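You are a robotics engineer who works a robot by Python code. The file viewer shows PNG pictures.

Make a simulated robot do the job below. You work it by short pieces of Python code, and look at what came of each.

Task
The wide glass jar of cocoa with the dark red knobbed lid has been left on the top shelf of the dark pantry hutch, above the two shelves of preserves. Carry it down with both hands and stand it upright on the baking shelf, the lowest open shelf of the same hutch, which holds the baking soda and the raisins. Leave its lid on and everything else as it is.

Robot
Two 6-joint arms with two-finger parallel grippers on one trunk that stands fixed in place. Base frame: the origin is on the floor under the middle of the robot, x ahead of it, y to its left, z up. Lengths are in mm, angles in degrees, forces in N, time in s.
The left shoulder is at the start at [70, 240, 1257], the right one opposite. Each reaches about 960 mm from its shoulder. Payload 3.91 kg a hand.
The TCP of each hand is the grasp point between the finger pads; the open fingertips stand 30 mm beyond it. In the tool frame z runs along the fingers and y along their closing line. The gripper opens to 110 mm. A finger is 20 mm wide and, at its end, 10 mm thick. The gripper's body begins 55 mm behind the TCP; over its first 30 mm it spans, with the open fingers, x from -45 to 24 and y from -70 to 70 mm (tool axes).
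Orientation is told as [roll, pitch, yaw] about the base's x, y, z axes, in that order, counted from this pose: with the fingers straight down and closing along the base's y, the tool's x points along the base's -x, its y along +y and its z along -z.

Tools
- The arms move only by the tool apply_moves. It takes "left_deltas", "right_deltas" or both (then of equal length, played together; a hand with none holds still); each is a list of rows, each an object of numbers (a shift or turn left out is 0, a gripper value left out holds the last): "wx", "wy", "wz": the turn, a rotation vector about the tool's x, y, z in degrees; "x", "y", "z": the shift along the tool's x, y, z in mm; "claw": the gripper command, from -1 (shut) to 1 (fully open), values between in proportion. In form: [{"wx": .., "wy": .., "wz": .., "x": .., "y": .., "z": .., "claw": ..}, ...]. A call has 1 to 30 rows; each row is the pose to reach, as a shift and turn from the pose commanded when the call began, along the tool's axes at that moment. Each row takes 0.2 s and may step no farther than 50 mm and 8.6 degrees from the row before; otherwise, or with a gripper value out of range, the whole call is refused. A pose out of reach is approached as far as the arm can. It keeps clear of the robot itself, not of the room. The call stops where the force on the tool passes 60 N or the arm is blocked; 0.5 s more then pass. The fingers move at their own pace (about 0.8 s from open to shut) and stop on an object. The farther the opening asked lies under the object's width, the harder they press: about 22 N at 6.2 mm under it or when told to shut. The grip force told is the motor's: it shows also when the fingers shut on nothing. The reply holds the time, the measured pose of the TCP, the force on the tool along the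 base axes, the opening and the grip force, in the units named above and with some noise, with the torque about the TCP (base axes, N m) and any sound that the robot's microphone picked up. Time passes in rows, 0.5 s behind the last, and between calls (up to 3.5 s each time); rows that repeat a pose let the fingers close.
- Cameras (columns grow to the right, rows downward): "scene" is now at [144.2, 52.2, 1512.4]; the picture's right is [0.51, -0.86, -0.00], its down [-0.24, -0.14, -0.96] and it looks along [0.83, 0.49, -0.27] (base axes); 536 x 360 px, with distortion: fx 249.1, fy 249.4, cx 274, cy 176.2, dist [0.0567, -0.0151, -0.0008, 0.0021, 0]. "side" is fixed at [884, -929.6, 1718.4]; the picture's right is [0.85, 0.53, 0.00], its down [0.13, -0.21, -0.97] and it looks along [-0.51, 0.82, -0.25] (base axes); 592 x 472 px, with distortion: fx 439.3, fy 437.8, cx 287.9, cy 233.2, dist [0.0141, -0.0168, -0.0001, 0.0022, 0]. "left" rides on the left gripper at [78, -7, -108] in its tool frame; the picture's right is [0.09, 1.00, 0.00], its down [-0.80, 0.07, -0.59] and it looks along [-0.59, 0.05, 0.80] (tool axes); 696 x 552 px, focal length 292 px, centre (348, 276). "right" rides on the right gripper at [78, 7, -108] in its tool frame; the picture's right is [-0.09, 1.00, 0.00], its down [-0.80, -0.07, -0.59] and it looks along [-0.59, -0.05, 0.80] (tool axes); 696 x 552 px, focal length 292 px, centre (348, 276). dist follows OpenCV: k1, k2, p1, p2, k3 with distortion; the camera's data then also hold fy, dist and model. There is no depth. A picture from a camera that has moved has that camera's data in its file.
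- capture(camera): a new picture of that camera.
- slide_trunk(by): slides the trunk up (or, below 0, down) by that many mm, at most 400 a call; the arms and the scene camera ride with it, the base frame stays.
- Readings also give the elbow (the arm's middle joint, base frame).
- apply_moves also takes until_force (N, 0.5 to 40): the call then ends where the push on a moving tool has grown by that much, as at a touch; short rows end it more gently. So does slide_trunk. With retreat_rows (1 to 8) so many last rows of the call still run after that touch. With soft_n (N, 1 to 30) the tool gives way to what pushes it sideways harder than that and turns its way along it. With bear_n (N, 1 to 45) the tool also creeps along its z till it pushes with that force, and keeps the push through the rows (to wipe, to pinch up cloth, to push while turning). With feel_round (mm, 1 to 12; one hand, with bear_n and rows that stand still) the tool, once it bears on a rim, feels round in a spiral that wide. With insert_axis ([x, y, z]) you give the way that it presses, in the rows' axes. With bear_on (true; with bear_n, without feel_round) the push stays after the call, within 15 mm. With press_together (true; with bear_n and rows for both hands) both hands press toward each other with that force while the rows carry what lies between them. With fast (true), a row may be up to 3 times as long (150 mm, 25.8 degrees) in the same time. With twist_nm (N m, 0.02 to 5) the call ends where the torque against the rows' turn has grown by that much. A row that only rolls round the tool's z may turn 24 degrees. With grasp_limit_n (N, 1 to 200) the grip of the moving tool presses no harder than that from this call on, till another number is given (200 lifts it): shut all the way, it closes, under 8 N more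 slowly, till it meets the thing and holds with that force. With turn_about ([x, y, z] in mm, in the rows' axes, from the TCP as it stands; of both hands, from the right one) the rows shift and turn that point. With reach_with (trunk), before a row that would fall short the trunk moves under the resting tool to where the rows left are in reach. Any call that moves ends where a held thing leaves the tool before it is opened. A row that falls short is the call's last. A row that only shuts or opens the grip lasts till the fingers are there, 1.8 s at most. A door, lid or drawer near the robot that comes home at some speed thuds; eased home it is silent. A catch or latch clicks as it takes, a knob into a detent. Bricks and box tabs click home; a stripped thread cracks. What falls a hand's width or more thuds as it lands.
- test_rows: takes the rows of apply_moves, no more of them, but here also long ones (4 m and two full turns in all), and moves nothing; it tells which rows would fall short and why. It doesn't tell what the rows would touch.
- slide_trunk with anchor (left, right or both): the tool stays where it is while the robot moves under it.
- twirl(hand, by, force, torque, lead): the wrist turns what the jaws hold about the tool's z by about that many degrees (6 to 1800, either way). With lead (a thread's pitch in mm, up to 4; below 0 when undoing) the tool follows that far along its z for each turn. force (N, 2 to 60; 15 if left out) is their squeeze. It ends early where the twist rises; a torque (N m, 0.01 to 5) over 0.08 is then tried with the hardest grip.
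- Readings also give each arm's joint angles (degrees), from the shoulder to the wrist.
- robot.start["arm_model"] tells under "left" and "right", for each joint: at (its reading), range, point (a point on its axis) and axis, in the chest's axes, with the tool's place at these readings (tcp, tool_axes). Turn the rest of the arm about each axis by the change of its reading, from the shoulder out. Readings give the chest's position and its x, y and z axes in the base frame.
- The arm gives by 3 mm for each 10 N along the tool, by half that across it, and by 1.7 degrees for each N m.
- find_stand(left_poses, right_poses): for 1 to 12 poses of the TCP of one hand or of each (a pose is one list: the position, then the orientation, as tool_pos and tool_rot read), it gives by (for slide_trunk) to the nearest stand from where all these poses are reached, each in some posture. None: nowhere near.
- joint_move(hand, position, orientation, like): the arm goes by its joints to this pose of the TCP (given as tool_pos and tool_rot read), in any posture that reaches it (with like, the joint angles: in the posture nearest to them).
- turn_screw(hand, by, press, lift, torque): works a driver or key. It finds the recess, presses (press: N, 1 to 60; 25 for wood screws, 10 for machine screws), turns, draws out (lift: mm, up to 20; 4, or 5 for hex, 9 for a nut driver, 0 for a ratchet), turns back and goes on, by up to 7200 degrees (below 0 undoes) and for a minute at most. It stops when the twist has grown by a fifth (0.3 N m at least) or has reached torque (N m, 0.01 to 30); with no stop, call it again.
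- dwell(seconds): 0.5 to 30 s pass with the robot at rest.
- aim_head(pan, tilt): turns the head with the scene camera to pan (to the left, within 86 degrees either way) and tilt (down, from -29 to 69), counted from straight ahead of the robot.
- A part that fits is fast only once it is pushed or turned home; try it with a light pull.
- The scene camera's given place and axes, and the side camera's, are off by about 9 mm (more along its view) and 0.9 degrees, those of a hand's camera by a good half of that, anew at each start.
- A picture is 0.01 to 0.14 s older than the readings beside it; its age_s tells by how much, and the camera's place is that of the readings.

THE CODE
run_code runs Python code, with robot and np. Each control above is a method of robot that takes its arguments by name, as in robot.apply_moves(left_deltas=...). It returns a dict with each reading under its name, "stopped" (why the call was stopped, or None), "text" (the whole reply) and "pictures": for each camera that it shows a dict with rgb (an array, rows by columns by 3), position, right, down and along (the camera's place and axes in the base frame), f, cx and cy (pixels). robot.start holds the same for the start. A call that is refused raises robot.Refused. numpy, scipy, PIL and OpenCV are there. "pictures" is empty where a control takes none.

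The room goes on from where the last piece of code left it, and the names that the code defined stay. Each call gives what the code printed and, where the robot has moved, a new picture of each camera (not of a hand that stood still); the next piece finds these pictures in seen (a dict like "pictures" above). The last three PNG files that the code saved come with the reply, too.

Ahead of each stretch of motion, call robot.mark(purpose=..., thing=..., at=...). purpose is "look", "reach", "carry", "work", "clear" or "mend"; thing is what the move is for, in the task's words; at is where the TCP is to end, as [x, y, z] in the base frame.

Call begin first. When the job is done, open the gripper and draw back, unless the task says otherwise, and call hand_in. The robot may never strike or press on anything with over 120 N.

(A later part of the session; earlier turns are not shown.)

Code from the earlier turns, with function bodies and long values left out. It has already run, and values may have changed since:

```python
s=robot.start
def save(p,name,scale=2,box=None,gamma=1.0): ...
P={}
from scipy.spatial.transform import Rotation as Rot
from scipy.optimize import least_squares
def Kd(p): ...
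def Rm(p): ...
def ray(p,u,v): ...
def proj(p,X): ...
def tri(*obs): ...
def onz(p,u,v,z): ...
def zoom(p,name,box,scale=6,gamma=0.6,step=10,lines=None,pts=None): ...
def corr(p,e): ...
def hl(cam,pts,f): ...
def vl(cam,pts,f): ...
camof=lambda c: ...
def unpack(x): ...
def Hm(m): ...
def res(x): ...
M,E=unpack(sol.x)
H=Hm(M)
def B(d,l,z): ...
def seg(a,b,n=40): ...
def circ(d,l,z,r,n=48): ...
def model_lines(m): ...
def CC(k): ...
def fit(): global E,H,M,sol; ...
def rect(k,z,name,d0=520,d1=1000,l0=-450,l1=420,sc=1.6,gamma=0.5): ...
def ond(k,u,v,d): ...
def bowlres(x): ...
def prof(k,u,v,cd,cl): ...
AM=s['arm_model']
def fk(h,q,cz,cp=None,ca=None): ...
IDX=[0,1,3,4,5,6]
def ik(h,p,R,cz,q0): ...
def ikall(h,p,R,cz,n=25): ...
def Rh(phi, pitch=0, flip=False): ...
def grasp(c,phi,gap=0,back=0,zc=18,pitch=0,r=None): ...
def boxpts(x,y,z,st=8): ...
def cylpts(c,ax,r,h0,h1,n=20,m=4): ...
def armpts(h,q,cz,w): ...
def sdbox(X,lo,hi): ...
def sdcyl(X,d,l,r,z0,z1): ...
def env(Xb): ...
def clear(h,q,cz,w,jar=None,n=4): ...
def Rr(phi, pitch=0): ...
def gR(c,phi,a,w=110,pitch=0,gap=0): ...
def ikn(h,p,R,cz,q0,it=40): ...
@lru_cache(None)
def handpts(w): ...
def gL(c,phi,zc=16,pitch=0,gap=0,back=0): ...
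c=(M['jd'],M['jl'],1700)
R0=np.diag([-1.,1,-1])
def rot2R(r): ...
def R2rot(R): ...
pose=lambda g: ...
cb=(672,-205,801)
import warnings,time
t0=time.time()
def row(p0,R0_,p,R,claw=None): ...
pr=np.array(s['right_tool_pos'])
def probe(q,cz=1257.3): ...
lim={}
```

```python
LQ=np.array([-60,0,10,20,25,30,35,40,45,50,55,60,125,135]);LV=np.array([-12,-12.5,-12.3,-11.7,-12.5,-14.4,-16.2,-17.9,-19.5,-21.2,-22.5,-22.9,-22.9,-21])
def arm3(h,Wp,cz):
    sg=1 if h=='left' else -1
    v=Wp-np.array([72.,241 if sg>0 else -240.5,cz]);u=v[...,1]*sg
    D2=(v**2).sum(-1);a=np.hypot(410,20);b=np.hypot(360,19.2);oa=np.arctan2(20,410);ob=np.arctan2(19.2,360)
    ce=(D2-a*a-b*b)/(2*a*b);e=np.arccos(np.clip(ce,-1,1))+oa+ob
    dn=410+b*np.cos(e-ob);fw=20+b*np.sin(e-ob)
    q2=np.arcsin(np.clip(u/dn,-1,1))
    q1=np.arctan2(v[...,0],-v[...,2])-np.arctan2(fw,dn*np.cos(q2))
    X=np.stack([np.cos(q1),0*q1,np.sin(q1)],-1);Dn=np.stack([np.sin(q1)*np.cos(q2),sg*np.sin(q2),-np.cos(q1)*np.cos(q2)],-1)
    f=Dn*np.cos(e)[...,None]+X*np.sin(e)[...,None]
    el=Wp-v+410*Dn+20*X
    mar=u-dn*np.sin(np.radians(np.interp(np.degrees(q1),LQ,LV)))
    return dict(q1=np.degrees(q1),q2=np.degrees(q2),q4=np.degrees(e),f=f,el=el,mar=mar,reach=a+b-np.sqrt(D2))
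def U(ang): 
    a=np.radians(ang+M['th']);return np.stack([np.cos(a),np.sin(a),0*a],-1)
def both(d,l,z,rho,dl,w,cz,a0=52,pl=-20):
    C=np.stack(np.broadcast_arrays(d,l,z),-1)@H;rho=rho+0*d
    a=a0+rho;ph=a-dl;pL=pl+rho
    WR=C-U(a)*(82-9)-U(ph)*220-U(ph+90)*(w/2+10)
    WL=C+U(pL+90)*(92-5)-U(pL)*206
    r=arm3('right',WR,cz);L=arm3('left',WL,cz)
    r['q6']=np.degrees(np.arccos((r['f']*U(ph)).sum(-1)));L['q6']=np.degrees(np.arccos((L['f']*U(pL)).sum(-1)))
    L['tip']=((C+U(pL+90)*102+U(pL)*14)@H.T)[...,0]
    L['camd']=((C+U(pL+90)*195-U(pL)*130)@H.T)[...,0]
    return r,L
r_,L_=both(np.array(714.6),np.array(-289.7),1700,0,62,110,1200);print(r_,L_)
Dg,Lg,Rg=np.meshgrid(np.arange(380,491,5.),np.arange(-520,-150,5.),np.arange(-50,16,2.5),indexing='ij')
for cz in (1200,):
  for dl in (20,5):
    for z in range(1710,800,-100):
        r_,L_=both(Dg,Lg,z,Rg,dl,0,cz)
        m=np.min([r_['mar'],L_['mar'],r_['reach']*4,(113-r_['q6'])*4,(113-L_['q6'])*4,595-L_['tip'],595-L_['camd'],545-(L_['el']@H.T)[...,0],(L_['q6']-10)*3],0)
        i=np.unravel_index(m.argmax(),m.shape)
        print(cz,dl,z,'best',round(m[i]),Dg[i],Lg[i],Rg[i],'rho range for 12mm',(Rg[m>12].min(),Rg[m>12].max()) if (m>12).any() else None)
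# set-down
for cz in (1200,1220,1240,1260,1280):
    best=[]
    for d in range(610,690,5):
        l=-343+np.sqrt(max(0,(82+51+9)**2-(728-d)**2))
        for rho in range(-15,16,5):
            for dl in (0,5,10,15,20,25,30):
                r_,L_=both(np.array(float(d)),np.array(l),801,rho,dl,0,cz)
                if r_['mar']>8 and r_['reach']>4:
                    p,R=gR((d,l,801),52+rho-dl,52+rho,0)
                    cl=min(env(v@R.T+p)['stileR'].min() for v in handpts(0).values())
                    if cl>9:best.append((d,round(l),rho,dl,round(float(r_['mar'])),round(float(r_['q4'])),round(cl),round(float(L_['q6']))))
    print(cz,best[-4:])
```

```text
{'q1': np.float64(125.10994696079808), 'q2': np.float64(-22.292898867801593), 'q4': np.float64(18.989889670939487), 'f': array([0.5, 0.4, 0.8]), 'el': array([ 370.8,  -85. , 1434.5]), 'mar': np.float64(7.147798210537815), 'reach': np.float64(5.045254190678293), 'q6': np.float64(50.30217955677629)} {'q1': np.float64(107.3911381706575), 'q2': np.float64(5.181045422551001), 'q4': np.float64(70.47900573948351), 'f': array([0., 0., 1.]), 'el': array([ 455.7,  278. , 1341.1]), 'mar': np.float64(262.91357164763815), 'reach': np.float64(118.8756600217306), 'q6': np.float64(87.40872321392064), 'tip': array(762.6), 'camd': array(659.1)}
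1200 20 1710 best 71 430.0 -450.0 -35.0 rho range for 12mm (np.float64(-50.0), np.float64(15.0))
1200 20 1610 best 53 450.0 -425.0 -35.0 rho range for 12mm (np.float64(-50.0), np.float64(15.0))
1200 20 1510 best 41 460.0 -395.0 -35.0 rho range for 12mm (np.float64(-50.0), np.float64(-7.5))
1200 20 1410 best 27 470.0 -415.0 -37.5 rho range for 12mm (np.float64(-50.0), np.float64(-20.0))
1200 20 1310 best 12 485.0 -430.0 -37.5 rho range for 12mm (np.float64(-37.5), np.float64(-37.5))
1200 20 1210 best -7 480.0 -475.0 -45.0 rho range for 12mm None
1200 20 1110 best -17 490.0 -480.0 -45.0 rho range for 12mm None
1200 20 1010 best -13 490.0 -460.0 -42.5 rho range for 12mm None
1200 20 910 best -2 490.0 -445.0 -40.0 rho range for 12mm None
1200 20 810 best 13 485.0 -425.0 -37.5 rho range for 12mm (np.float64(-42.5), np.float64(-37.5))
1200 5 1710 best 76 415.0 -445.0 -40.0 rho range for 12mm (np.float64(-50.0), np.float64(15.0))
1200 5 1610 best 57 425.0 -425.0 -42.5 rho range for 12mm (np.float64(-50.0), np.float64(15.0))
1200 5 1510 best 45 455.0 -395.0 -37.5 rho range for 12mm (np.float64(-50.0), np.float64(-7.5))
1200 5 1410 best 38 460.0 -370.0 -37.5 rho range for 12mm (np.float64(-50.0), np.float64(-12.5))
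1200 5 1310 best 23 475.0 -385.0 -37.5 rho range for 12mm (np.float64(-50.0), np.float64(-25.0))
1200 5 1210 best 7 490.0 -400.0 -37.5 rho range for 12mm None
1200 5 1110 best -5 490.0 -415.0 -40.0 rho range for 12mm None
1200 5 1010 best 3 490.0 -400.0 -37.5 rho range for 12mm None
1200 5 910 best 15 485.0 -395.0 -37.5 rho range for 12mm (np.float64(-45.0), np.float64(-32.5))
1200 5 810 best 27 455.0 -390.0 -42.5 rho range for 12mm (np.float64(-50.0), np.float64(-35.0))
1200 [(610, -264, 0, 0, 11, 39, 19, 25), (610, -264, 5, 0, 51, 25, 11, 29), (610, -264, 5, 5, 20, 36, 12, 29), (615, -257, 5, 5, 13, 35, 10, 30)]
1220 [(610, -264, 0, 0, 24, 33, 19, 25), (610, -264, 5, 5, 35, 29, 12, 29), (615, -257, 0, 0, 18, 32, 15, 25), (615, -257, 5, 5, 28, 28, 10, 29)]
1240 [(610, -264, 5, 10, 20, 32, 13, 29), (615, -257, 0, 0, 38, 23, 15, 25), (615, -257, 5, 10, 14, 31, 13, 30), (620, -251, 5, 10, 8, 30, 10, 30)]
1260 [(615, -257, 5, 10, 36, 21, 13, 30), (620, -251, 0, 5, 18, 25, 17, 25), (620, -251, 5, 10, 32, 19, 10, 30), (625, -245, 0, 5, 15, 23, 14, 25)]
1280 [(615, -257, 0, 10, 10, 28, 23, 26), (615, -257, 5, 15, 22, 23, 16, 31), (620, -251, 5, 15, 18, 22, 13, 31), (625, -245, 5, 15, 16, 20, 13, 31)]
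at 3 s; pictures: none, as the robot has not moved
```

```python
from scipy.interpolate import CubicSpline, PchipInterpolator
from scipy.spatial.transform import RotationSpline
HL_,HR_=76,88
def cfg(d,l,zb,rho,phR,a0=52,pl=-20):
    return gL((d,l,zb+HL_),pl+rho),gR((d,l,zb+HR_),phR,a0+rho)
qL=np.array([108.9,5.5,0,68.5,-19.6,-86.9,-90.8]);qR=np.array([125,-21,0,20,20,-48,0.])
z3,z0=M['z3'],M['z0']
for d,l,zb,rho,phR,cz in [(714.6,-289.7,z3,0,-10,1212),(660,-280,z3+8,0,-8,1220),(605,-271,z3+8,0,-6,1220),(530,-275,z3+8,-5,-6,1220),(490,-300,z3+8,-13,-6,1220),(490,-300,z3-105,-13,-6,1220),(490,-300,z0+80,-13,-6,506),(540,-285,z0+30,-3,4,506),(580,-270,z0+12,4,12,506),(617,-255,z0,8,18,506),(617,-255,z0,11,20,506)]:
    gl,gr=cfg(d,l,zb,rho,phR)
    qL,e=ikn('left',*gl,cz,qL);qR,e2=ikn('right',*gr,cz,qR)
    jar=cylpts(B(d,l,zb),np.array([0,0,1.]),82,1,225,60,20);O=env(jar)
    print((d,l,round(zb),rho,phR),'jar',sorted((round(float(v.min())),k) for k,v in O.items())[:2])
    print('   L',qL,round(float(arm3('left',gl[0]-190*gl[1][:,2],cz)['mar'])),clear('left',qL,cz,84,None,3))
    print('   R',qR,round(float(arm3('right',gr[0]-190*gr[1][:,2],cz)['mar'])),clear('right',qR,cz,110,None,3))
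def smooth(n,ramp=0.2):
    t=(np.arange(n)+.5)/n;v=np.minimum(1,np.minimum(t,1-t)/ramp+0.08);return np.cumsum(v)/v.sum()
def path(ps,Rs,n,ramp=0.2):
    ps=np.array(ps);RR=Rot.from_matrix(np.array(Rs))
    dd=np.hypot(np.linalg.norm(np.diff(ps,axis=0),axis=1),5*np.degrees((RR[:-1].inv()*RR[1:]).magnitude()))
    tt=np.r_[0,np.cumsum(dd)]/dd.sum();t=np.minimum(smooth(n,ramp),1)
    return list(zip(CubicSpline(tt,ps,bc_type='natural')(t),RotationSpline(tt,RR)(t).as_matrix()))
def steps(p0,R0_,pp):
    q=[(p0,R0_)]+list(pp)
    return max(np.linalg.norm(a[0]-b[0]) for a,b in zip(q,q[1:])),max(np.degrees(Rot.from_matrix(a[1].T@b[1]).magnitude()) for a,b in zip(q,q[1:]))
cz=1212
def RL(psi,up,roll): return Rot.from_euler('z',psi,degrees=True).as_matrix()@Rot.from_euler('y',-up,degrees=True).as_matrix()@R0@Rot.from_euler('z',roll,degrees=True).as_matrix()
preL=gL((M['jd'],M['jl'],z3+HL_),-19,gap=4,back=172)
print(np.abs(RL(M['th']-19,90,90)-preL[1]).max())
p0=np.array([600.6,240.8,829.7-45])
wp=[p0,[510,236,812],[505,232,960],[525,240,1300],[505,275,1590],preL[0]]
wr=[R0,RL(0,20,6),RL(0,55,35),RL(5,82,72),RL(18,92,88),preL[1]]
ppL=path(wp,wr,30,0.12);print(steps(p0,R0,ppL))
q=np.array(s['left_joint angles'])
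for p,R in ppL:
    q,e=ikn('left',p,R,cz,q);print(p,q,clear('left',q,cz,110,None,1))
```

```text
(714.6, -289.7, 1626, 0, -10) jar [(1, 'z3'), (32, 'sideR')]
   L [105.7   5.8   0.   72.9 -19.2 -88.1 -91. ] 262 [(3.3, 'cam', 'bowl'), (10.5, 'elbow', 'z2'), (14.0, 'body', 'z3')]
   R [124.2 -21.5   0.   20.8  21.1 -51.5  -1.1] 15 [(6.6, 'body', 'stileR'), (8.2, 'finger', 'stileR'), (13.6, 'body', 'sideR')]
(660, -280, 1634, 0, -8) jar [(9, 'z3'), (17, 'stileR')]
   L [105.5   2.6   0.   80.7 -22.4 -95.5 -93. ] 212 [(22.0, 'body', 'z3'), (23.7, 'elbow', 'z2'), (27.0, 'finger', 'z3')]
   R [114.5 -20.7   0.   45.3  19.2 -66.9   1.1] 22 [(8.4, 'finger', 'stileR'), (33.8, 'finger', 'sideR'), (61.1, 'body', 'stileR')]
(605, -271, 1634, 0, -6) jar [(9, 'z3'), (10, 'stileR')]
   L [ 106.3   -1.3    0.    87.   -26.6 -102.1  -95.6] 164 [(27.0, 'finger', 'z3'), (35.6, 'body', 'z3'), (43.9, 'elbow', 'z2')]
   R [110.5 -19.4   0.   59.1  21.  -76.9   2.2] 34 [(33.9, 'finger', 'stileR'), (49.1, 'finger', 'sideR'), (99.9, 'finger', 'z3')]
(530, -275, 1634, -5, -6) jar [(9, 'z3'), (20, 'stileR')]
   L [ 107.9   -6.4    0.    92.5  -27.4 -109.   -97.4] 115 [(37.4, 'finger', 'z3'), (74.1, 'elbow', 'z2'), (94.0, 'body', 'z3')]
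   R [108.2 -16.1   0.   73.7  23.4 -89.2   5. ] 58 [(111.3, 'finger', 'stileR'), (124.2, 'finger', 'sideR'), (156.9, 'finger', 'z3')]
(490, -300, 1634, -13, -6) jar [(30, 'stileR'), (35, 'z3')]
   L [ 108.2   -8.5    0.    92.8  -21.2 -110.4  -94.9] 100 [(57.6, 'finger', 'z3'), (86.7, 'elbow', 'z2'), (114.8, 'body', 'z3')]
   R [107.8 -11.8   0.   79.3  27.6 -94.4   6.3] 90 [(157.0, 'finger', 'stileR'), (163.3, 'finger', 'sideR'), (198.7, 'finger', 'z3')]
(490, -300, 1521, -13, -6) jar [(30, 'stileR'), (33, 'z3')]
   L [  93.   -11.9    0.   111.9  -25.9 -112.9 -100. ] 54 [(49.7, 'finger', 'z3'), (102.7, 'finger', 'pres'), (109.2, 'elbow', 'z2')]
   R [ 91.5 -15.7   0.   99.   23.4 -99.5   4.5] 42 [(157.0, 'finger', 'stileR'), (163.3, 'finger', 'sideR'), (179.1, 'finger', 'z3')]
(490, -300, 806, -13, -6) jar [(30, 'stileR'), (58, 'sideR')]
   L [  92.9  -11.9    0.   112.   -25.9 -112.9 -100. ] 53 [(67.1, 'elbow', 'base'), (89.7, 'fore', 'base'), (103.2, 'upper', 'base')]
   R [ 91.4 -15.8   0.   99.1  23.4 -99.5   4.5] 42 [(157.0, 'finger', 'stileR'), (163.3, 'finger', 'sideR'), (222.5, 'finger', 'base')]
(540, -285, 756, -3, 4) jar [(8, 'stileR'), (31, 'base')]
   L [  84.9  -11.8    0.   117.1  -35.4 -107.7 -103.5] 49 [(51.5, 'finger', 'base'), (64.8, 'elbow', 'base'), (77.3, 'body', 'base')]
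   R [ 83.9 -18.3   0.   93.9  30.6 -89.4  -2.6] 29 [(96.1, 'finger', 'stileR'), (96.4, 'finger', 'sideR'), (144.5, 'finger', 'base')]
(580, -270, 738, 4, 12) jar [(11, 'stileR'), (13, 'base')]
   L [  81.6   -9.3    0.   117.4  -39.4 -104.1 -103.1] 59 [(31.0, 'finger', 'base'), (47.4, 'body', 'base'), (51.3, 'elbow', 'base')]
   R [ 82.9 -19.6   0.   84.5  37.8 -81.7  -9.4] 23 [(36.3, 'finger', 'sideR'), (36.3, 'finger', 'stileR'), (97.1, 'finger', 'base')]
(617, -255, 726, 8, 18) jar [(1, 'base'), (8, 'small')]
   L [  79.3   -4.6    0.   116.9  -38.4 -102.4 -100.7] 81 [(18.2, 'body', 'base'), (19.0, 'finger', 'base'), (26.0, 'elbow', 'base')]
   R [ 83.8 -21.    0.   74.7  43.5 -75.9 -16. ] 14 [(12.3, 'finger', 'sideR'), (14.1, 'finger', 'stileR'), (60.1, 'body', 'sideR')]
(617, -255, 726, 11, 20) jar [(1, 'base'), (8, 'small')]
   L [  79.2   -7.1    0.   116.5  -43.7 -100.6 -101.8] 71 [(19.0, 'finger', 'base'), (22.9, 'body', 'base'), (39.8, 'elbow', 'base')]
   R [ 84.6 -20.3   0.   72.   46.5 -75.1 -17.8] 20 [(12.9, 'finger', 'sideR'), (17.5, 'finger', 'stileR'), (53.8, 'body', 'sideR')]
2.9654803430311704e-16
(np.float64(43.72322297638632), np.float64(8.17332791114585))
[592.9 240.4 786.1] [  23.6   -0.1    0.    91.    -0.2 -113.1   -0.4] [(30.1, 'finger', 'base')]
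[575.8 239.6 789.4] [  20.1   -0.3    0.    96.7   -0.4 -112.1   -1.4] [(33.1, 'finger', 'base')]
[550.3 238.3 795.2] [  14.9   -0.5    0.   104.7   -0.6 -109.8   -2.8] [(38.6, 'finger', 'base')]
[522.1 236.8 805. ] [   9.    -0.8    0.   113.5   -0.8 -106.1   -4.9] [(48.9, 'finger', 'base')]
[502.1 235.4 818.9] [   4.3   -1.4    0.   120.4   -1.4 -101.7   -8.2] [(65.4, 'finger', 'base')]
[491.4 234.3 837.5] [  1.   -2.1   0.  125.8  -2.2 -97.2 -12.7] [(88.1, 'finger', 'base')]
[488.  233.5 860.4] [ -0.8  -2.7   0.  129.9  -2.7 -93.1 -18.1] [(115.4, 'finger', 'base')]
[490.  232.8 886.8] [ -1.3  -3.2   0.  133.1  -2.9 -89.6 -23.9] [(123.4, 'body', 'z1')]
[495.5 232.4 916.2] [ -0.6  -3.4   0.  135.6  -2.7 -87.1 -29.8] [(107.3, 'body', 'z1')]
[502.5 232.1 948. ] [  1.2  -3.4   0.  137.7  -2.2 -85.7 -35.5] [(85.5, 'finger', 'z1')]
[509.1 231.9 981.8] [  3.9  -3.3   0.  139.6  -1.8 -85.5 -40.9] [(58.8, 'finger', 'z1')]
[ 514.7  232.  1017. ] [  7.4  -3.2   0.  141.3  -1.6 -86.6 -45.8] [(29.9, 'finger', 'z1')]
[ 519.2  232.2 1053.7] [ 11.7  -3.3   0.  142.8  -1.7 -88.8 -50.6] [(5.8, 'finger', 'z1')]
[ 522.6  232.6 1091.7] [ 16.9  -3.7   0.  144.   -2.3 -91.8 -55.2] [(20.6, 'finger', 'z1')]
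[ 525.   233.4 1130.7] [ 22.8  -4.2   0.  144.7  -3.3 -95.5 -59.8] [(60.9, 'finger', 'pres')]
[ 526.4  234.4 1170.8] [ 29.3  -4.9   0.  145.   -4.8 -99.6 -64.5] [(62.3, 'finger', 'pres')]
[ 526.9  235.8 1211.7] [  36.2   -5.7    0.   144.8   -6.8 -103.5  -69.3] [(64.4, 'finger', 'pres')]
[ 526.5  237.6 1253.3] [  43.3   -6.5    0.   143.9   -9.1 -107.2  -74.1] [(41.9, 'finger', 'z2')]
[ 525.2  239.7 1295.4] [  50.4   -7.2    0.   142.4  -11.6 -110.1  -78.8] [(15.2, 'finger', 'z2')]
[ 523.1  242.4 1338. ] [  57.3   -7.6    0.   140.3  -14.1 -112.3  -83.3] [(29.5, 'finger', 'z2')]
[ 520.3  245.6 1380.9] [  63.9   -7.7    0.   137.6  -16.4 -113.8  -87.3] [(48.4, 'finger', 'z2')]
[ 517.1  249.6 1424. ] [  70.3   -7.6    0.   134.3  -18.5 -114.6  -90.9] [(38.8, 'finger', 'z2')]
[ 513.7  254.5 1467.2] [  76.5   -7.2    0.   130.3  -20.3 -115.   -93.9] [(51.0, 'finger', 'z2')]
[ 510.4  260.5 1510.3] [  82.5   -6.5    0.   125.6  -22.1 -114.9  -96.4] [(41.7, 'finger', 'z3')]
[ 507.3  267.7 1553.3] [  88.4   -5.8    0.   120.2  -23.8 -114.5  -98.3] [(25.8, 'finger', 'z3')]
[ 504.7  276.3 1596.1] [  94.2   -5.     0.   113.9  -25.7 -113.8  -99.6] [(34.3, 'finger', 'z3')]
[ 502.6  286.3 1638.6] [ 100.    -4.2    0.   106.7  -27.8 -113.  -100.4] [(26.8, 'finger', 'z3')]
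[ 501.3  294.7 1671.3] [ 104.5   -3.5    0.   100.5  -29.4 -111.9 -100.6] [(9.9, 'finger', 'z3')]
[ 500.5  300.2 1692.3] [ 107.4   -3.2    0.    96.3  -30.4 -111.  -100.7] [(7.1, 'finger', 'z3')]
[ 500.1  302.6 1701.5] [ 108.6   -3.     0.    94.4  -30.8 -110.5 -100.7] [(12.3, 'finger', 'z3')]
at 3 s; pictures: none, as the robot has not moved
```

```python
preL=gL((M['jd'],M['jl'],z3+HL_),-19,gap=4,back=180)
wr=[R0,RL(0,22,6),RL(-2,68,30),RL(-6,112,62),RL(8,108,82),preL[1]]
ww=[None,[450,236,985],[358,226,1085],[352,218,1270],[335,205,1545],None]
wp=[p0]+[np.array(w)+190*R[:,2] for w,R in zip(ww[1:-1],wr[1:-1])]+[preL[0]]
ppL=path(wp,wr,42,0.14);print(steps(p0,R0,ppL))
q=np.array(s['left_joint angles'])
for p,R in ppL:
    q,e=ikn('left',p,R,cz,q);print(p,q,clear('left',q,cz,110,None,1))
```

```text
(np.float64(34.99587206829588), np.float64(5.999514702040828))
[596.5 240.6 785.3] [  24.2   -0.1    0.    89.8   -0.1 -113.1   -0.3] [(29.4, 'finger', 'base')]
[588.3 240.2 786.6] [  22.3   -0.2    0.    92.9   -0.3 -112.3   -0.8] [(30.5, 'finger', 'base')]
[576.  239.6 788.7] [  19.6   -0.3    0.    97.3   -0.5 -111.    -1.6] [(32.4, 'finger', 'base')]
[560.3 238.7 792. ] [  16.    -0.5    0.   102.7   -0.7 -108.8   -2.7] [(35.5, 'finger', 'base')]
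[542.3 237.7 797.2] [  11.8   -0.7    0.   108.7   -0.8 -105.7   -4.1] [(40.9, 'finger', 'base')]
[524.8 236.4 806. ] [   7.4   -1.     0.   114.8   -1.  -101.7   -5.9] [(50.5, 'finger', 'base')]
[512.7 234.9 818.5] [  4.   -1.4   0.  119.8  -1.3 -97.7  -8.2] [(64.8, 'finger', 'base')]
[505.8 233.4 834.7] [  1.6  -1.9   0.  123.9  -1.6 -93.9 -10.9] [(83.5, 'finger', 'base')]
[503.3 231.8 854. ] [  0.2  -2.5   0.  127.3  -1.9 -90.5 -13.9] [(105.8, 'finger', 'base')]
[504.4 230.1 876.1] [ -0.4  -3.1   0.  130.1  -2.1 -87.5 -17.2] [(129.2, 'body', 'z1')]
[508.2 228.3 900.3] [ -0.3  -3.7   0.  132.3  -2.2 -84.9 -20.7] [(114.5, 'body', 'z1')]
[513.8 226.5 926.2] [  0.5  -4.2   0.  134.2  -2.1 -82.5 -24.2] [(100.6, 'body', 'z1')]
[520.4 224.5 953.2] [  1.8  -4.7   0.  135.7  -1.8 -80.3 -27.8] [(83.2, 'body', 'z1')]
[527.1 222.4 980.9] [  3.4  -5.1   0.  137.   -1.4 -78.2 -31.4] [(62.2, 'finger', 'z1')]
[ 533.1  220.3 1008.8] [  5.1  -5.5   0.  138.1  -0.9 -76.1 -34.9] [(36.9, 'finger', 'z1')]
[ 537.6  218.  1036.4] [  6.7  -5.8   0.  139.   -0.1 -73.8 -38.3] [(12.9, 'finger', 'z1')]
[ 540.6  215.7 1063.6] [  8.4  -6.1   0.  139.9   0.7 -71.5 -41.6] [(2.0, 'finger', 'z1')]
[ 542.1  213.4 1090.7] [ 10.1  -6.4   0.  140.7   1.5 -69.3 -44.8] [(17.0, 'finger', 'z1')]
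[ 542.5  211.1 1117.9] [ 11.9  -6.7   0.  141.5   2.4 -67.3 -48. ] [(47.3, 'finger', 'z1')]
[ 541.9  208.9 1145.2] [ 14.   -7.    0.  142.1   3.3 -65.7 -51.1] [(67.9, 'finger', 'pres')]
[ 540.4  206.8 1172.8] [ 16.5  -7.4   0.  142.7   4.  -64.6 -54.2] [(73.7, 'finger', 'pres')]
[ 538.4  204.9 1201. ] [ 19.3  -7.7   0.  143.1   4.5 -64.  -57.3] [(80.0, 'finger', 'pres')]
[ 536.   203.2 1229.9] [ 22.7  -8.1   0.  143.5   4.8 -64.2 -60.2] [(70.3, 'finger', 'z2')]
[ 533.4  201.8 1259.6] [ 26.6  -8.5   0.  143.6   4.7 -65.  -63. ] [(50.6, 'finger', 'z2')]
[ 530.8  200.6 1290.3] [ 31.   -9.    0.  143.5   4.3 -66.6 -65.7] [(45.4, 'finger', 'z2')]
[ 528.4  199.9 1322.1] [ 36.1  -9.5   0.  143.1   3.5 -68.9 -68.4] [(54.0, 'finger', 'z2')]
[ 526.4  199.5 1355.3] [ 41.7  -9.9   0.  142.2   2.2 -71.7 -71.1] [(73.0, 'finger', 'z2')]
[ 524.8  199.6 1389.7] [ 47.8 -10.3   0.  140.7   0.5 -75.  -73.8] [(70.3, 'finger', 'z2')]
[ 523.5  200.5 1424.6] [ 54.1 -10.5   0.  138.7  -1.4 -78.4 -76.4] [(68.8, 'finger', 'z2')]
[ 522.3  202.4 1459.6] [ 60.5 -10.5   0.  136.2  -3.6 -81.8 -78.9] [(79.7, 'finger', 'z2')]
[ 521.1  205.4 1493.9] [ 66.7 -10.3   0.  133.2  -5.9 -85.2 -81.4] [(83.3, 'finger', 'z3')]
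[ 519.7  209.9 1527. ] [ 72.8  -9.9   0.  129.7  -8.3 -88.6 -83.7] [(70.4, 'finger', 'z3')]
[ 518.   216.1 1558.3] [ 78.6  -9.4   0.  125.9 -10.9 -91.9 -86. ] [(65.9, 'finger', 'z3')]
[ 515.7  224.1 1587.2] [ 84.1  -8.7   0.  121.8 -13.6 -95.3 -88.2] [(65.4, 'finger', 'z3')]
[ 512.8  234.2 1613. ] [ 89.3  -7.9   0.  117.5 -16.5 -98.9 -90.4] [(54.1, 'finger', 'z3')]
[ 509.1  246.4 1635.9] [  94.2   -7.     0.   113.   -19.6 -102.4  -92.6] [(37.2, 'finger', 'z3')]
[ 504.9  260.2 1656.2] [  98.8   -6.     0.   108.2  -22.9 -105.7  -94.9] [(26.7, 'finger', 'z3')]
[ 501.1  272.8 1672.1] [ 102.4   -5.2    0.   104.   -25.8 -108.1  -96.9] [(21.4, 'finger', 'z3')]
[ 497.9  283.2 1684.1] [ 105.2   -4.5    0.   100.5  -28.1 -109.7  -98.7] [(18.0, 'finger', 'z3')]
[ 495.4  291.2 1692.9] [ 107.1   -4.     0.    97.8  -29.8 -110.7 -100. ] [(15.9, 'finger', 'z3')]
[ 493.8  296.5 1698.7] [ 108.4   -3.7    0.    96.   -31.  -111.2 -100.9] [(16.2, 'finger', 'z3')]
[ 492.9  299.2 1701.5] [ 109.    -3.5    0.    95.1  -31.5 -111.4 -101.3] [(17.1, 'finger', 'z3')]
at 3 s; pictures: none, as the robot has not moved
```

```python
from scipy.optimize import minimize
tips=np.array([[x,y,30] for x in(-10,10) for y in(-65,65)])
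def mk(x,n=30):
    x=x.reshape(3,6)
    wr=[R0]+[RL(*v[3:]) for v in x]+[preL[1]]
    wp=[p0]+[v[:3]*5+190*R[:,2] for v,R in zip(x,wr[1:-1])]+[preL[0]]
    return path(wp,wr,n,0.12)
def cost(x):
    pp=mk(x);Pp=np.array([a for a,b in pp]);RR=np.array([b for a,b in pp])
    A=arm3('left',Pp-190*RR[:,:,2],cz);q6=np.degrees(np.arccos((A['f']*RR[:,:,2]).sum(1)))
    T=(np.einsum('nij,kj->nki',RR,tips)+Pp[:,None])@H.T
    dm=np.interp(T[...,2],[800,1000,1600,1650],[700,562,562,600])
    pos=lambda v:np.maximum(v,0).ravel()
    r_=Rot.from_matrix(RR);ang=np.degrees((r_[:-1].inv()*r_[1:]).magnitude());st=np.linalg.norm(np.diff(Pp,axis=0),axis=1)
    return np.r_[pos(T[...,0]-dm),pos(12-A['mar']),5*pos(A['q4']-142.5),5*pos(q6[1:-3]-111),pos(784-Pp[:,2]),0.5*ang,0.1*st,10*pos(ang-8.3),2*pos(st-48)]
xi=np.array([[90,47,197,0,22,6],[72,44,217,-18,65,30],[69,41,290,-10,100,75]],float).ravel()
o=least_squares(cost,xi,max_nfev=60);print(o.x.reshape(3,6))
ppL=mk(o.x);print(steps(p0,R0,ppL))
q=np.array(s['left_joint angles'])
for p,R in ppL:
    q,e=ikn('left',p,R,cz,q);print(p,q,clear('left',q,cz,110,None,1))
```

```text
[[100.8  43.2 199.   -8.9  17.8  -1.2]
 [ 72.1  44.4 242.  -19.5  72.7  28.6]
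 [ 64.9  39.7 335.6  22.4  91.8  84.6]]
(np.float64(47.10952539867126), np.float64(8.032389046094636))
[596.7 237.5 787. ] [  24.    -0.4    0.    90.4   -0.2 -112.8   -0.6] [(30.8, 'finger', 'base')]
[588.  230.2 792.3] [  21.6   -1.3    0.    94.9   -0.7 -111.2   -2.1] [(35.3, 'finger', 'base')]
[575.  219.1 801.3] [  17.9   -2.8    0.   101.4   -1.4 -108.3   -4.6] [(43.5, 'finger', 'base')]
[560.2 206.1 815.6] [  13.6   -4.7    0.   108.7   -1.9 -104.2   -8.3] [(57.8, 'finger', 'base')]
[548.4 195.3 834.2] [  10.2   -6.3    0.   115.    -1.5 -100.1  -12.4] [(77.4, 'finger', 'base')]
[539.6 186.5 857.1] [  7.7  -7.6   0.  120.4  -0.2 -96.5 -16.6] [(102.6, 'finger', 'base')]
[533.5 179.5 883.9] [  6.2  -8.3   0.  125.    1.9 -93.7 -20.7] [(115.1, 'wrist', 'z1')]
[529.5 174.1 914.2] [  5.8  -8.6   0.  129.    4.5 -91.8 -24.5] [(109.0, 'body', 'z1')]
[527.4 170.  947.8] [  6.5  -8.4   0.  132.5   7.3 -90.8 -27.7] [(96.9, 'body', 'z1')]
[526.7 167.1 984.3] [  8.4  -8.    0.  135.5   9.9 -90.8 -30.3] [(81.0, 'finger', 'z1')]
[ 527.1  165.  1023.4] [ 11.5  -7.4   0.  138.   12.1 -91.7 -32.4] [(59.0, 'finger', 'z1')]
[ 528.3  163.5 1064.8] [ 15.8  -7.    0.  140.   13.6 -93.4 -34.1] [(45.0, 'finger', 'z1')]
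[ 529.8  162.5 1108. ] [ 21.1  -7.    0.  141.4  14.  -96.  -35.8] [(45.6, 'finger', 'z1')]
[ 531.3  161.6 1152.9] [ 27.4  -7.8   0.  142.2  13.1 -99.2 -38. ] [(79.2, 'finger', 'z1')]
[ 532.5  160.7 1198.9] [  34.3   -9.5    0.   142.4   10.6 -102.7  -41. ] [(93.4, 'finger', 'stileR')]
[ 533.3  160.1 1245.7] [  41.5  -11.9    0.   141.8    6.6 -106.   -45. ] [(81.1, 'finger', 'z2')]
[ 533.5  160.  1292.8] [  48.9  -14.4    0.   140.3    1.5 -108.5  -49.8] [(53.2, 'finger', 'z2')]
[ 533.3  160.8 1339.8] [  56.1  -16.6    0.   138.1   -4.1 -110.2  -54.8] [(51.7, 'finger', 'z2')]
[ 532.6  162.8 1386. ] [  62.9  -18.2    0.   135.1   -9.6 -110.8  -59.7] [(79.9, 'finger', 'z2')]
[ 531.3  166.3 1431.1] [  69.5  -18.9    0.   131.4  -14.6 -110.8  -64.2] [(109.8, 'finger', 'pres')]
[ 529.4  171.6 1474.6] [  75.6  -18.9    0.   127.4  -18.8 -110.3  -68.2] [(99.3, 'finger', 'z3')]
[ 526.8  178.9 1516. ] [  81.3  -18.2    0.   123.   -22.2 -109.8  -71.9] [(68.7, 'finger', 'z3')]
[ 523.6  188.8 1554.8] [  86.6  -16.9    0.   118.4  -24.9 -109.3  -75.5] [(56.7, 'finger', 'z3')]
[ 519.8  201.3 1590.5] [  91.6  -15.1    0.   113.8  -27.  -109.   -79.3] [(57.8, 'finger', 'z3')]
[ 515.1  216.9 1622.7] [  96.1  -13.     0.   109.3  -28.6 -109.   -83.3] [(70.5, 'finger', 'z3')]
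[ 509.7  235.9 1650.9] [ 100.3  -10.6    0.   104.9  -29.8 -109.3  -87.7] [(49.6, 'finger', 'z3')]
[ 503.6  258.6 1674.6] [ 104.1   -7.9    0.   100.8  -30.6 -110.   -92.7] [(35.1, 'finger', 'z3')]
[ 498.2  278.9 1689.6] [ 106.8   -5.7    0.    97.8  -31.  -110.8  -97. ] [(23.9, 'finger', 'z3')]
[ 494.6  292.9 1698. ] [ 108.3   -4.2    0.    95.9  -31.4 -111.3 -100. ] [(18.0, 'finger', 'z3')]
[ 492.9  299.2 1701.5] [ 109.    -3.5    0.    95.1  -31.5 -111.4 -101.3] [(17.1, 'finger', 'z3')]
at 3 s; pictures: none, as the robot has not moved
```

```python
def show(r):
    for h in('left','right'):
        if h+'_tool_pos' not in r: continue
        R=rot2R(r[h+'_tool_rot']);z=H@R[:,2]
        ex=np.degrees(Rot.from_matrix(R@CMD[h][1].T).as_rotvec())
        print(h,'hutch',H@r[h+'_tool_pos'],'dcmd',H@(r[h+'_tool_pos']-CMD[h][0]),'phi %.1f'%np.degrees(np.arctan2(z[1],z[0])),'roterr',H@ex,'F',H@r[h+'_force'],'M',[round(float(v),2) for v in H@r[h+'_moment']],'w',r[h+'_grip_width'],r[h+'_finger_force'],'q',np.array(r[h+'_joint angles']))
    print('t',r['clock'],'chest',r['chest position'],'stopped',r['stopped'],{k:v for k,v in r.items() if k not in s and k!='pictures'})
CMD={'left':[np.array([600.6,240.8,829.7]),R0.copy()],'right':[np.array([353.3,-530,1439.5]),R0.copy()]}
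def rows(h,pp,claw=None):
    cl=claw if isinstance(claw,(list,np.ndarray)) else [claw]*len(pp)
    return [row(*CMD[h],p,R,c) for (p,R),c in zip(pp,cl)]
def go(L=None,R=None,cl=None,cr=None,test=False,**kw):
    a={}
    if L is not None:a['left_deltas']=rows('left',L,cl)
    if R is not None:a['right_deltas']=rows('right',R,cr)
    t=robot.test_rows(**a)['text'];print('test:',t)
    if test or 'would fall short' in t: return None
    r=robot.apply_moves(**a,**kw)
    if L is not None:CMD['left']=[np.array(L[-1][0]),L[-1][1]]
    if R is not None:CMD['right']=[np.array(R[-1][0]),R[-1][1]]
    show(r);return r
def trunk(by,**kw):
    r=robot.slide_trunk(by=by,**kw)
    for h in CMD:
        if kw.get('anchor') not in(h,'both'):CMD[h][0]=CMD[h][0]+[0,0,by]
    show(r);return r
fl=lambda v:[round(float(x),1) for x in v]
robot.mark(purpose="reach",thing="wide glass jar of cocoa",at=fl(preL[0]))
r=trunk(-45)
r=go(L=ppL,cl=0.527)
```

```text
left hutch [ 593.3 -252.5  786.4] dcmd [-2.5 -0.2  1.7] phi 90.2 roterr [ 0.1  0.  -0. ] F [ 0.1 -0.1 -0.9] M [0.0, -0.01, 0.01] w 109.9 0.0 q [  24.9    0.     0.    89.1   -0.1 -113.9    0. ]
right hutch [-123.7 -624.8 1395. ] dcmd [-0.9  0.2  0.5] phi 0.0 roterr [0.  0.  0.1] F [-0.   0.1  0.3] M [-0.02, 0.01, 0.01] w 110.0 0.1 q [  17.8  133.1    0.    95.4  134.2 -104.1    4.1]
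t 4.3 chest [2.3, -1.0, 1212.8] stopped None {}
test: every row is in reach
left hutch [ 559.2 -135.1 1700.4] dcmd [-1.3 -0.  -1.1] phi -19.1 roterr [ 0.1 -0.1 -0.1] F [ 0.3  0.1 -0.4] M [-0.01, -0.01, -0.02] w 83.9 0.0 q [ 109.2   -3.3    0.    95.6  -31.3 -111.8 -101.6]
right hutch [-122.8 -624.4 1392.8] dcmd [-0.1  0.6 -1.7] phi 0.0 roterr [0.  0.  0.1] F [ 0.1 -0.1  0.3] M [0.01, 0.02, 0.0] w 110.0 0.0 q [  17.8  133.1    0.    95.4  134.2 -104.     4.1]
t 11.4 chest [2.7, -1.2, 1212.7] stopped None {"left joints allow a turn about the tool's z of": [70.0, -270.0]}
at 11 s; pictures: scene, right, left, side
```

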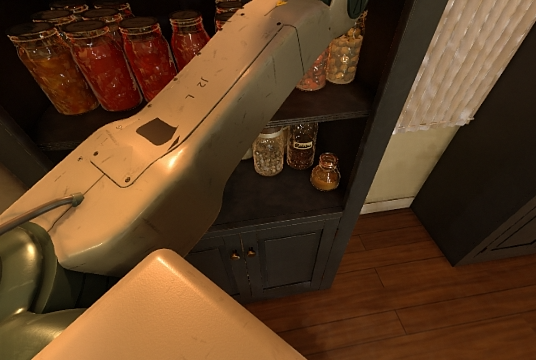

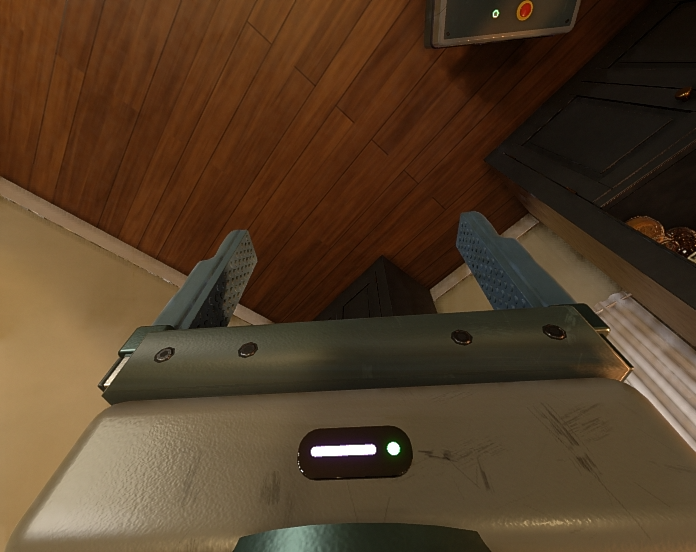

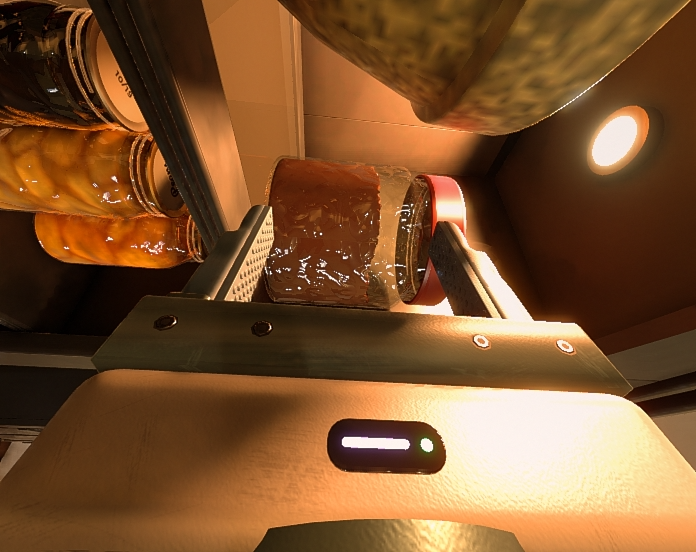

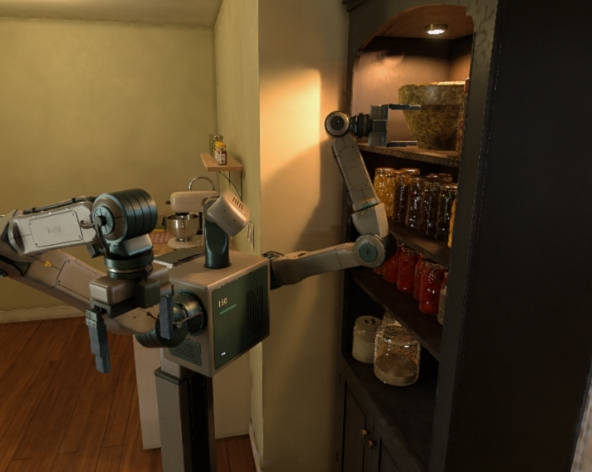

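```python
P['down1']=seen['scene'];P['left1']=seen['left'];P['side1']=seen['side']
g=gR((M['jd'],M['jl'],z3+HR_),-10,52);preR=(g[0]-g[1][:,2]*190,g[1])
qRp,e=ikn('right',*preR,1212,[110,-19,0,70,16,-87,6]);print(preR[0],qRp)
robot.mark(purpose="reach",thing="wide glass jar of cocoa",at=fl(preR[0]))
try:
    r=robot.joint_move(hand='right',position=fl(preR[0]),orientation=[float(v) for v in R2rot(preR[1])],like=fl(qRp))
    CMD['right']=[preR[0].copy(),preR[1]];show(r)
    robot.aim_head(pan=22,tilt=-15)
except robot.Refused as e: print(e)
```

```text
[ 577.4   37.5 1713.5] [108.5 -18.8   0.   75.4  16.8 -91.2   6.5]
it found no way there; nothing moved
at 11 s; pictures: scene, side
```

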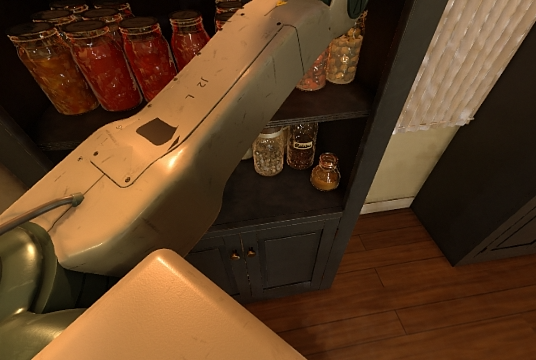

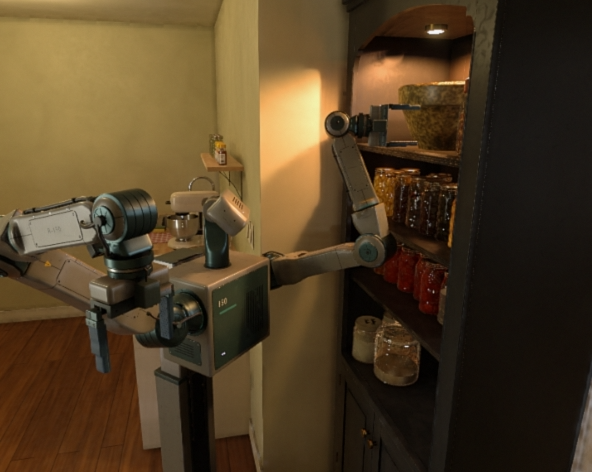

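```python
q0=np.array(s['right_joint angles']);rg=np.array(AM['right']['range'])[IDX].copy();rg[1]=[-10,55];rg[4]=[-108,-30]
def jp(qa,qb,n=9): return [fk('right',qa*(1-t)+qb*t,1212)[:2] for t in np.linspace(0,1,n)]
def stats(pp):
    X=np.array([a for a,b in pp]);u=(X[-1]-X[0])/np.linalg.norm(X[-1]-X[0]);r_=Rot.from_matrix(np.array([b for a,b in pp]))
    return np.linalg.norm(np.diff(X,axis=0),axis=1).sum(),np.linalg.norm(np.cross(X-X[0],u),axis=1).max(),min(X[0,2],X[-1,2])-X[:,2].min(),np.degrees((r_[:-1].inv()*r_[1:]).magnitude()).sum()
def cst(x):
    q=np.zeros(7);q[IDX]=x;a=stats(jp(q0,q));b=stats(jp(q,qRp,5))
    return a[0]+b[0]+2*(a[3]+b[3])+5*max(0,a[1]-130)+10*max(0,a[2]-20)
o=minimize(cst,((q0*.35+qRp*.65))[IDX],bounds=rg,method='L-BFGS-B',options=dict(maxiter=40))
qm=np.zeros(7);qm[IDX]=o.x;print(qm,stats(jp(q0,qm)),stats(jp(qm,qRp)))
for p,R in jp(q0,qm)+jp(qm,qRp,5):print(p,R[:,2])
```

```text
[  90.9   55.     0.   106.4  105.5 -108.    31.1] (np.float64(271.45186464958124), np.float64(29.889894167368745), np.float64(19.9999999786437), np.float64(76.65618205522671)) (np.float64(554.0434050420956), np.float64(99.76199572625588), np.float64(0.0), np.float64(33.75556490404976))
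[ 349.9 -527.7 1396.2] [ 0. -0. -1.]
[ 338.8 -544.2 1387. ] [ 0.1  0.1 -1. ]
[ 338.7 -550.4 1378.7] [ 0.3  0.2 -0.9]
[ 347.7 -546.  1376.2] [ 0.4  0.3 -0.9]
[ 362.2 -531.3 1383. ] [ 0.5  0.4 -0.8]
[ 377.6 -506.7 1401.4] [ 0.6  0.4 -0.7]
[ 388.8 -473.1 1431.5] [ 0.6  0.5 -0.6]
[ 390.5 -431.4 1471.7] [ 0.7  0.6 -0.5]
[ 378.7 -383.  1518.5] [ 0.7  0.7 -0.4]
[ 378.7 -383.  1518.5] [ 0.7  0.7 -0.4]
[ 470.5 -332.  1588.6] [ 0.7  0.7 -0.2]
[ 544.  -242.8 1648.9] [ 0.7  0.7 -0. ]
[ 584.5 -115.8 1692.4] [0.8 0.6 0. ]
[ 577.4   37.5 1713.5] [0.8 0.6 0. ]
at 11 s; pictures: none, as the robot has not moved
```

```python
pm,Rmid=fk('right',qm,1212)[:2]
r=robot.joint_move(hand='right',position=fl(pm),orientation=[float(v) for v in R2rot(Rmid)],like=fl(qm))
CMD['right']=[pm.copy(),Rmid];show(r)
if abs(r['right_joint angles'][1]-55)<8:
    pp=[fk('right',qm*(1-t)+qRp*t,1212)[:2] for t in smooth(17,0.2)];pp[-1]=preR
    pp=[(p,Rot.from_matrix(R).as_matrix()) for p,R in pp]
    print(steps(pm,Rmid,pp))
    r=go(R=pp)
    robot.aim_head(pan=22,tilt=-17)
```

```text
Traceback (most recent call last):
  File "code23", line 3, in <module>
    r=robot.joint_move(hand='right',position=fl(pm),orientation=[float(v) for v in R2rot(Rmid)],like=fl(qm))
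Refused: it found no way there; nothing moved
at 11 s; pictures: scene, side
```

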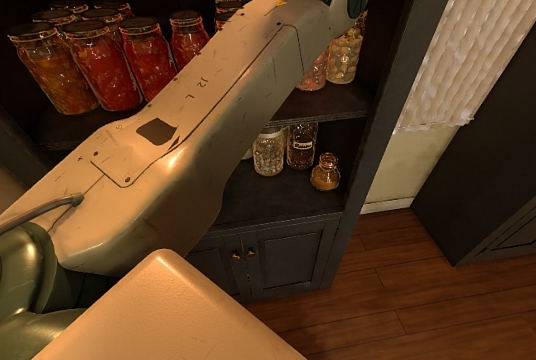

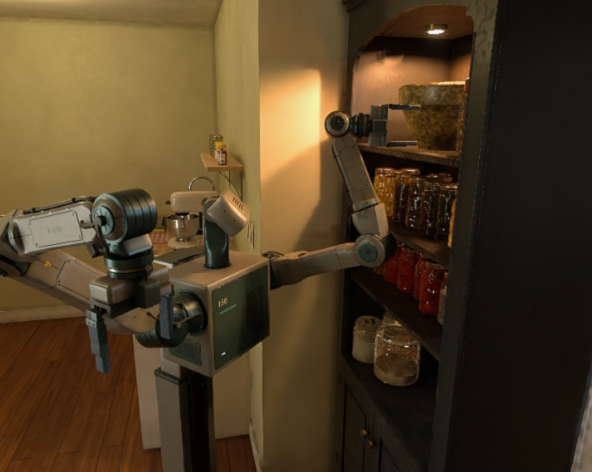

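```python
print(CMD['right'])
def fkc(q): 
    p,R=fk('right',q,1212)[:2];return p,Rot.from_matrix(R).as_matrix()
pp1=[fkc(q0*(1-t)+qm*t) for t in np.linspace(0,1,17)[1:]]
pp2=[fkc(qm*(1-t)+qRp*t) for t in np.linspace(0,1,15)[1:]]
go(R=pp1,test=True);go(R=pp1+pp2,test=True);go(R=[preR],test=True);go(R=[(pm,Rmid)],test=True)
```

```text
[array([ 353.3, -530. , 1394.5]), array([[-1.,  0.,  0.],
       [ 0.,  1.,  0.],
       [ 0.,  0., -1.]])]
test: every row is in reach
test: every row is in reach
test: right hand would fall short: row 1 (row 1: joint 2 at its end (1 is at the shoulder); short by 574.0 mm and 79.0 degrees; another posture of the arm reaches the last pose; with reach_with the robot looks for a place from which the rows are in reach)
test: right hand would fall short: row 1 (row 1: joint 4 at its end (1 is at the shoulder); short by 11.0 mm and 4.0 degrees; another posture of the arm reaches the last pose; with reach_with the robot looks for a place from which the rows are in reach)
at 11 s; pictures: scene, side
```

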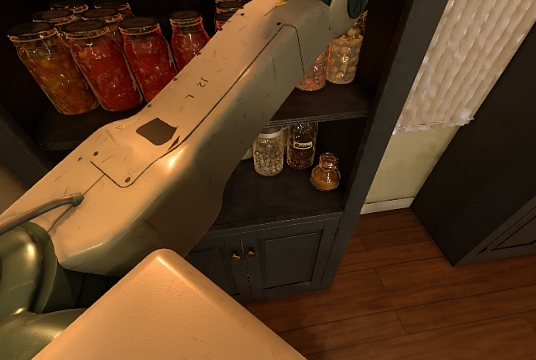

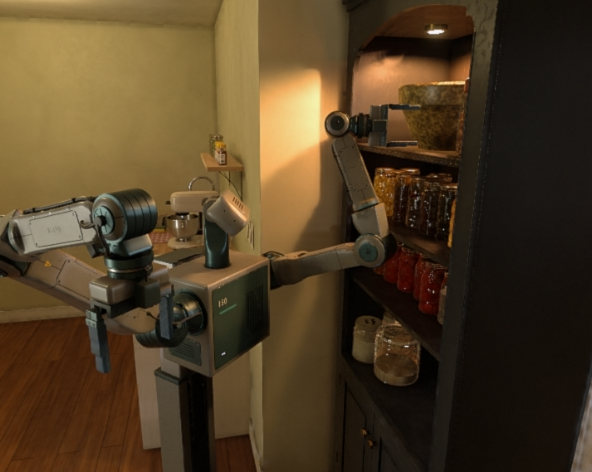

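```python
pp1=[fkc(q0*(1-t)+qm*t) for t in smooth(16,0.12)]
print(steps(*CMD['right'],pp1))
r=go(R=pp1)
if r and abs(r['right_joint angles'][1]-55)<8:
    pp=[fkc(qm*(1-t)+qRp*t) for t in smooth(17,0.15)];pp[-1]=preR
    print(steps(*CMD['right'],pp))
    r=go(R=pp)
    robot.aim_head(pan=22,tilt=-17)
```

```text
(np.float64(35.52418664086008), np.float64(5.3715173718373315))
test: every row is in reach
left hutch [ 559.1 -134.6 1700.6] dcmd [-1.5  0.4 -0.9] phi -19.1 roterr [ 0.1 -0.1 -0.1] F [-0.2 -0.4 -0.2] M [-0.01, -0.05, -0.01] w 83.9 0.1 q [ 109.2   -3.3    0.    95.6  -31.3 -111.8 -101.6]
right hutch [  -6.4 -540.5 1512.1] dcmd [-5.3 -1.9 -6.4] phi -0.9 roterr [ 0.3  0.5 -0.7] F [0.2 0.1 0. ] M [-0.03, -0.01, 0.02] w 110.0 0.0 q [ 38.8 123.6   0.  107.2 163.9 -56.4 -15.9]
t 16.1 chest [2.3, -1.3, 1212.7] stopped None {'right hand out of reach, approached as far as the arm can': 'row 16 (row 16: joint 4 at its end (1 is at the shoulder); short by 8.0 mm and 1.0 degrees)', "right joints allow a turn about the tool's z of": [180.0, -150.0]}
at 16 s; pictures: scene, right, side
```

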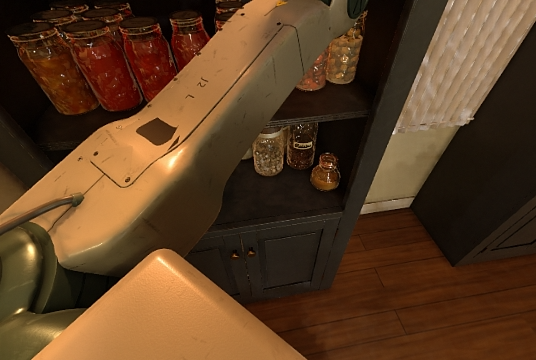

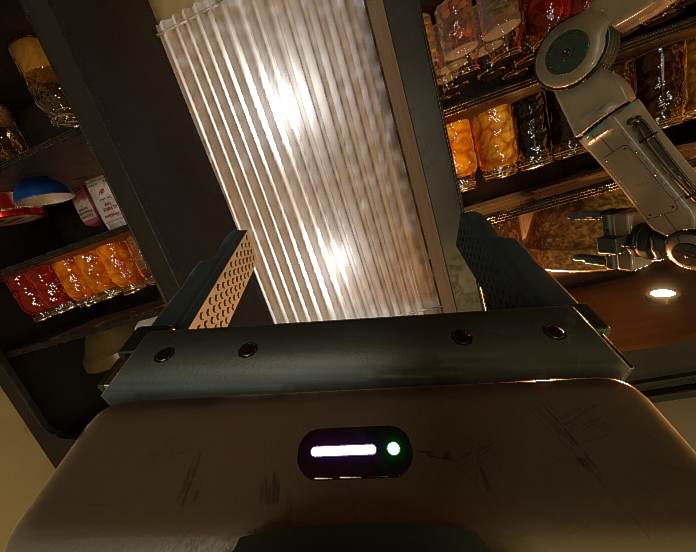

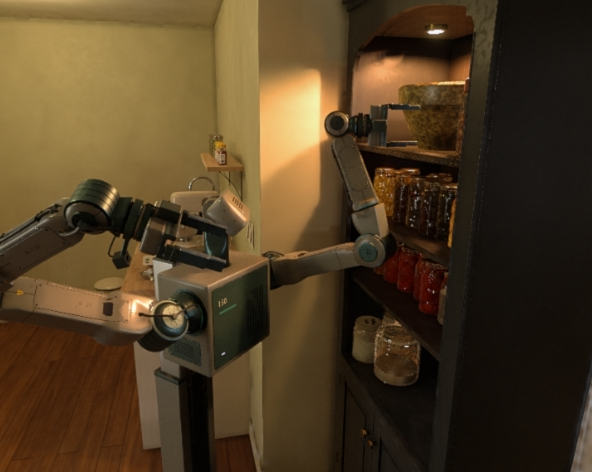

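```python
q0=np.array(r['right_joint angles']);print(stats(jp(q0,qRp)))
cands=[(qRp,preR)]
for q2max in (0,25,50):
    rg=np.array(AM['right']['range'])[IDX].copy();rg[1]=[-10,q2max];rg[4]=[-85,-30];rg[3]=[-150,150]
    o=minimize(cst,np.clip(((q0*.25+qRp*.75))[IDX],rg[:,0],rg[:,1]),bounds=rg,method='L-BFGS-B',options=dict(maxiter=30))
    qm=np.zeros(7);qm[IDX]=o.x;print(qm,fkc(qm)[0],np.array(stats(jp(q0,qm))),np.array(stats(jp(qm,qRp))));cands.append((qm,fkc(qm)))
for qm,g in cands:
    try:
        r=robot.joint_move(hand='right',position=fl(g[0]),orientation=[float(v) for v in R2rot(g[1])],like=fl(qm))
        CMD['right']=[g[0].copy(),g[1]];show(r);break
    except robot.Refused as e: print(e)
```

```text
(np.float64(854.6715215909132), np.float64(235.9908824600692), np.float64(16.210494945354867), np.float64(38.481704861295))
[ 99.    0.    0.   94.9  57.8 -85.   14.6] [ 498.8  -78.8 1690.9] [564.6 130.   20.   40.8] [146.3  15.    0.   28.3]
[ 93.2  25.    0.  103.   79.4 -85.   20.7] [ 468.8 -230.2 1634.6] [340.9  70.8  20.   34.6] [320.9  50.2   0.   27. ]
[ 89.5  45.8   0.  110.4  97.1 -85.   29. ] [ 400.2 -305.4 1581.6] [191.4  19.3  20.   26. ] [458.7  90.8   0.   30. ]
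it found no way there; nothing moved
it found no way there; nothing moved
it found no way there; nothing moved
left hutch [ 559.2 -135.1 1700.5] dcmd [-1.4 -0.1 -1. ] phi -19.1 roterr [ 0.1 -0.1 -0.1] F [ 0.2 -0.1  0.2] M [0.01, -0.01, 0.02] w 83.9 0.1 q [ 109.2   -3.3    0.    95.6  -31.3 -111.8 -101.7]
right hutch [  68.7 -498.9 1581.3] dcmd [-0.  -0.2 -0.3] phi 7.8 roterr [ 0.3  0.2 -0. ] F [-1.1  0.8  0.5] M [0.01, -0.02, -0.01] w 110.0 0.1 q [ 29.5 134.9   0.  110.5  35.5  39.5 119.9]
t 19.6 chest [2.6, -1.1, 1212.8] stopped None {}
at 20 s; pictures: scene, right, side
```

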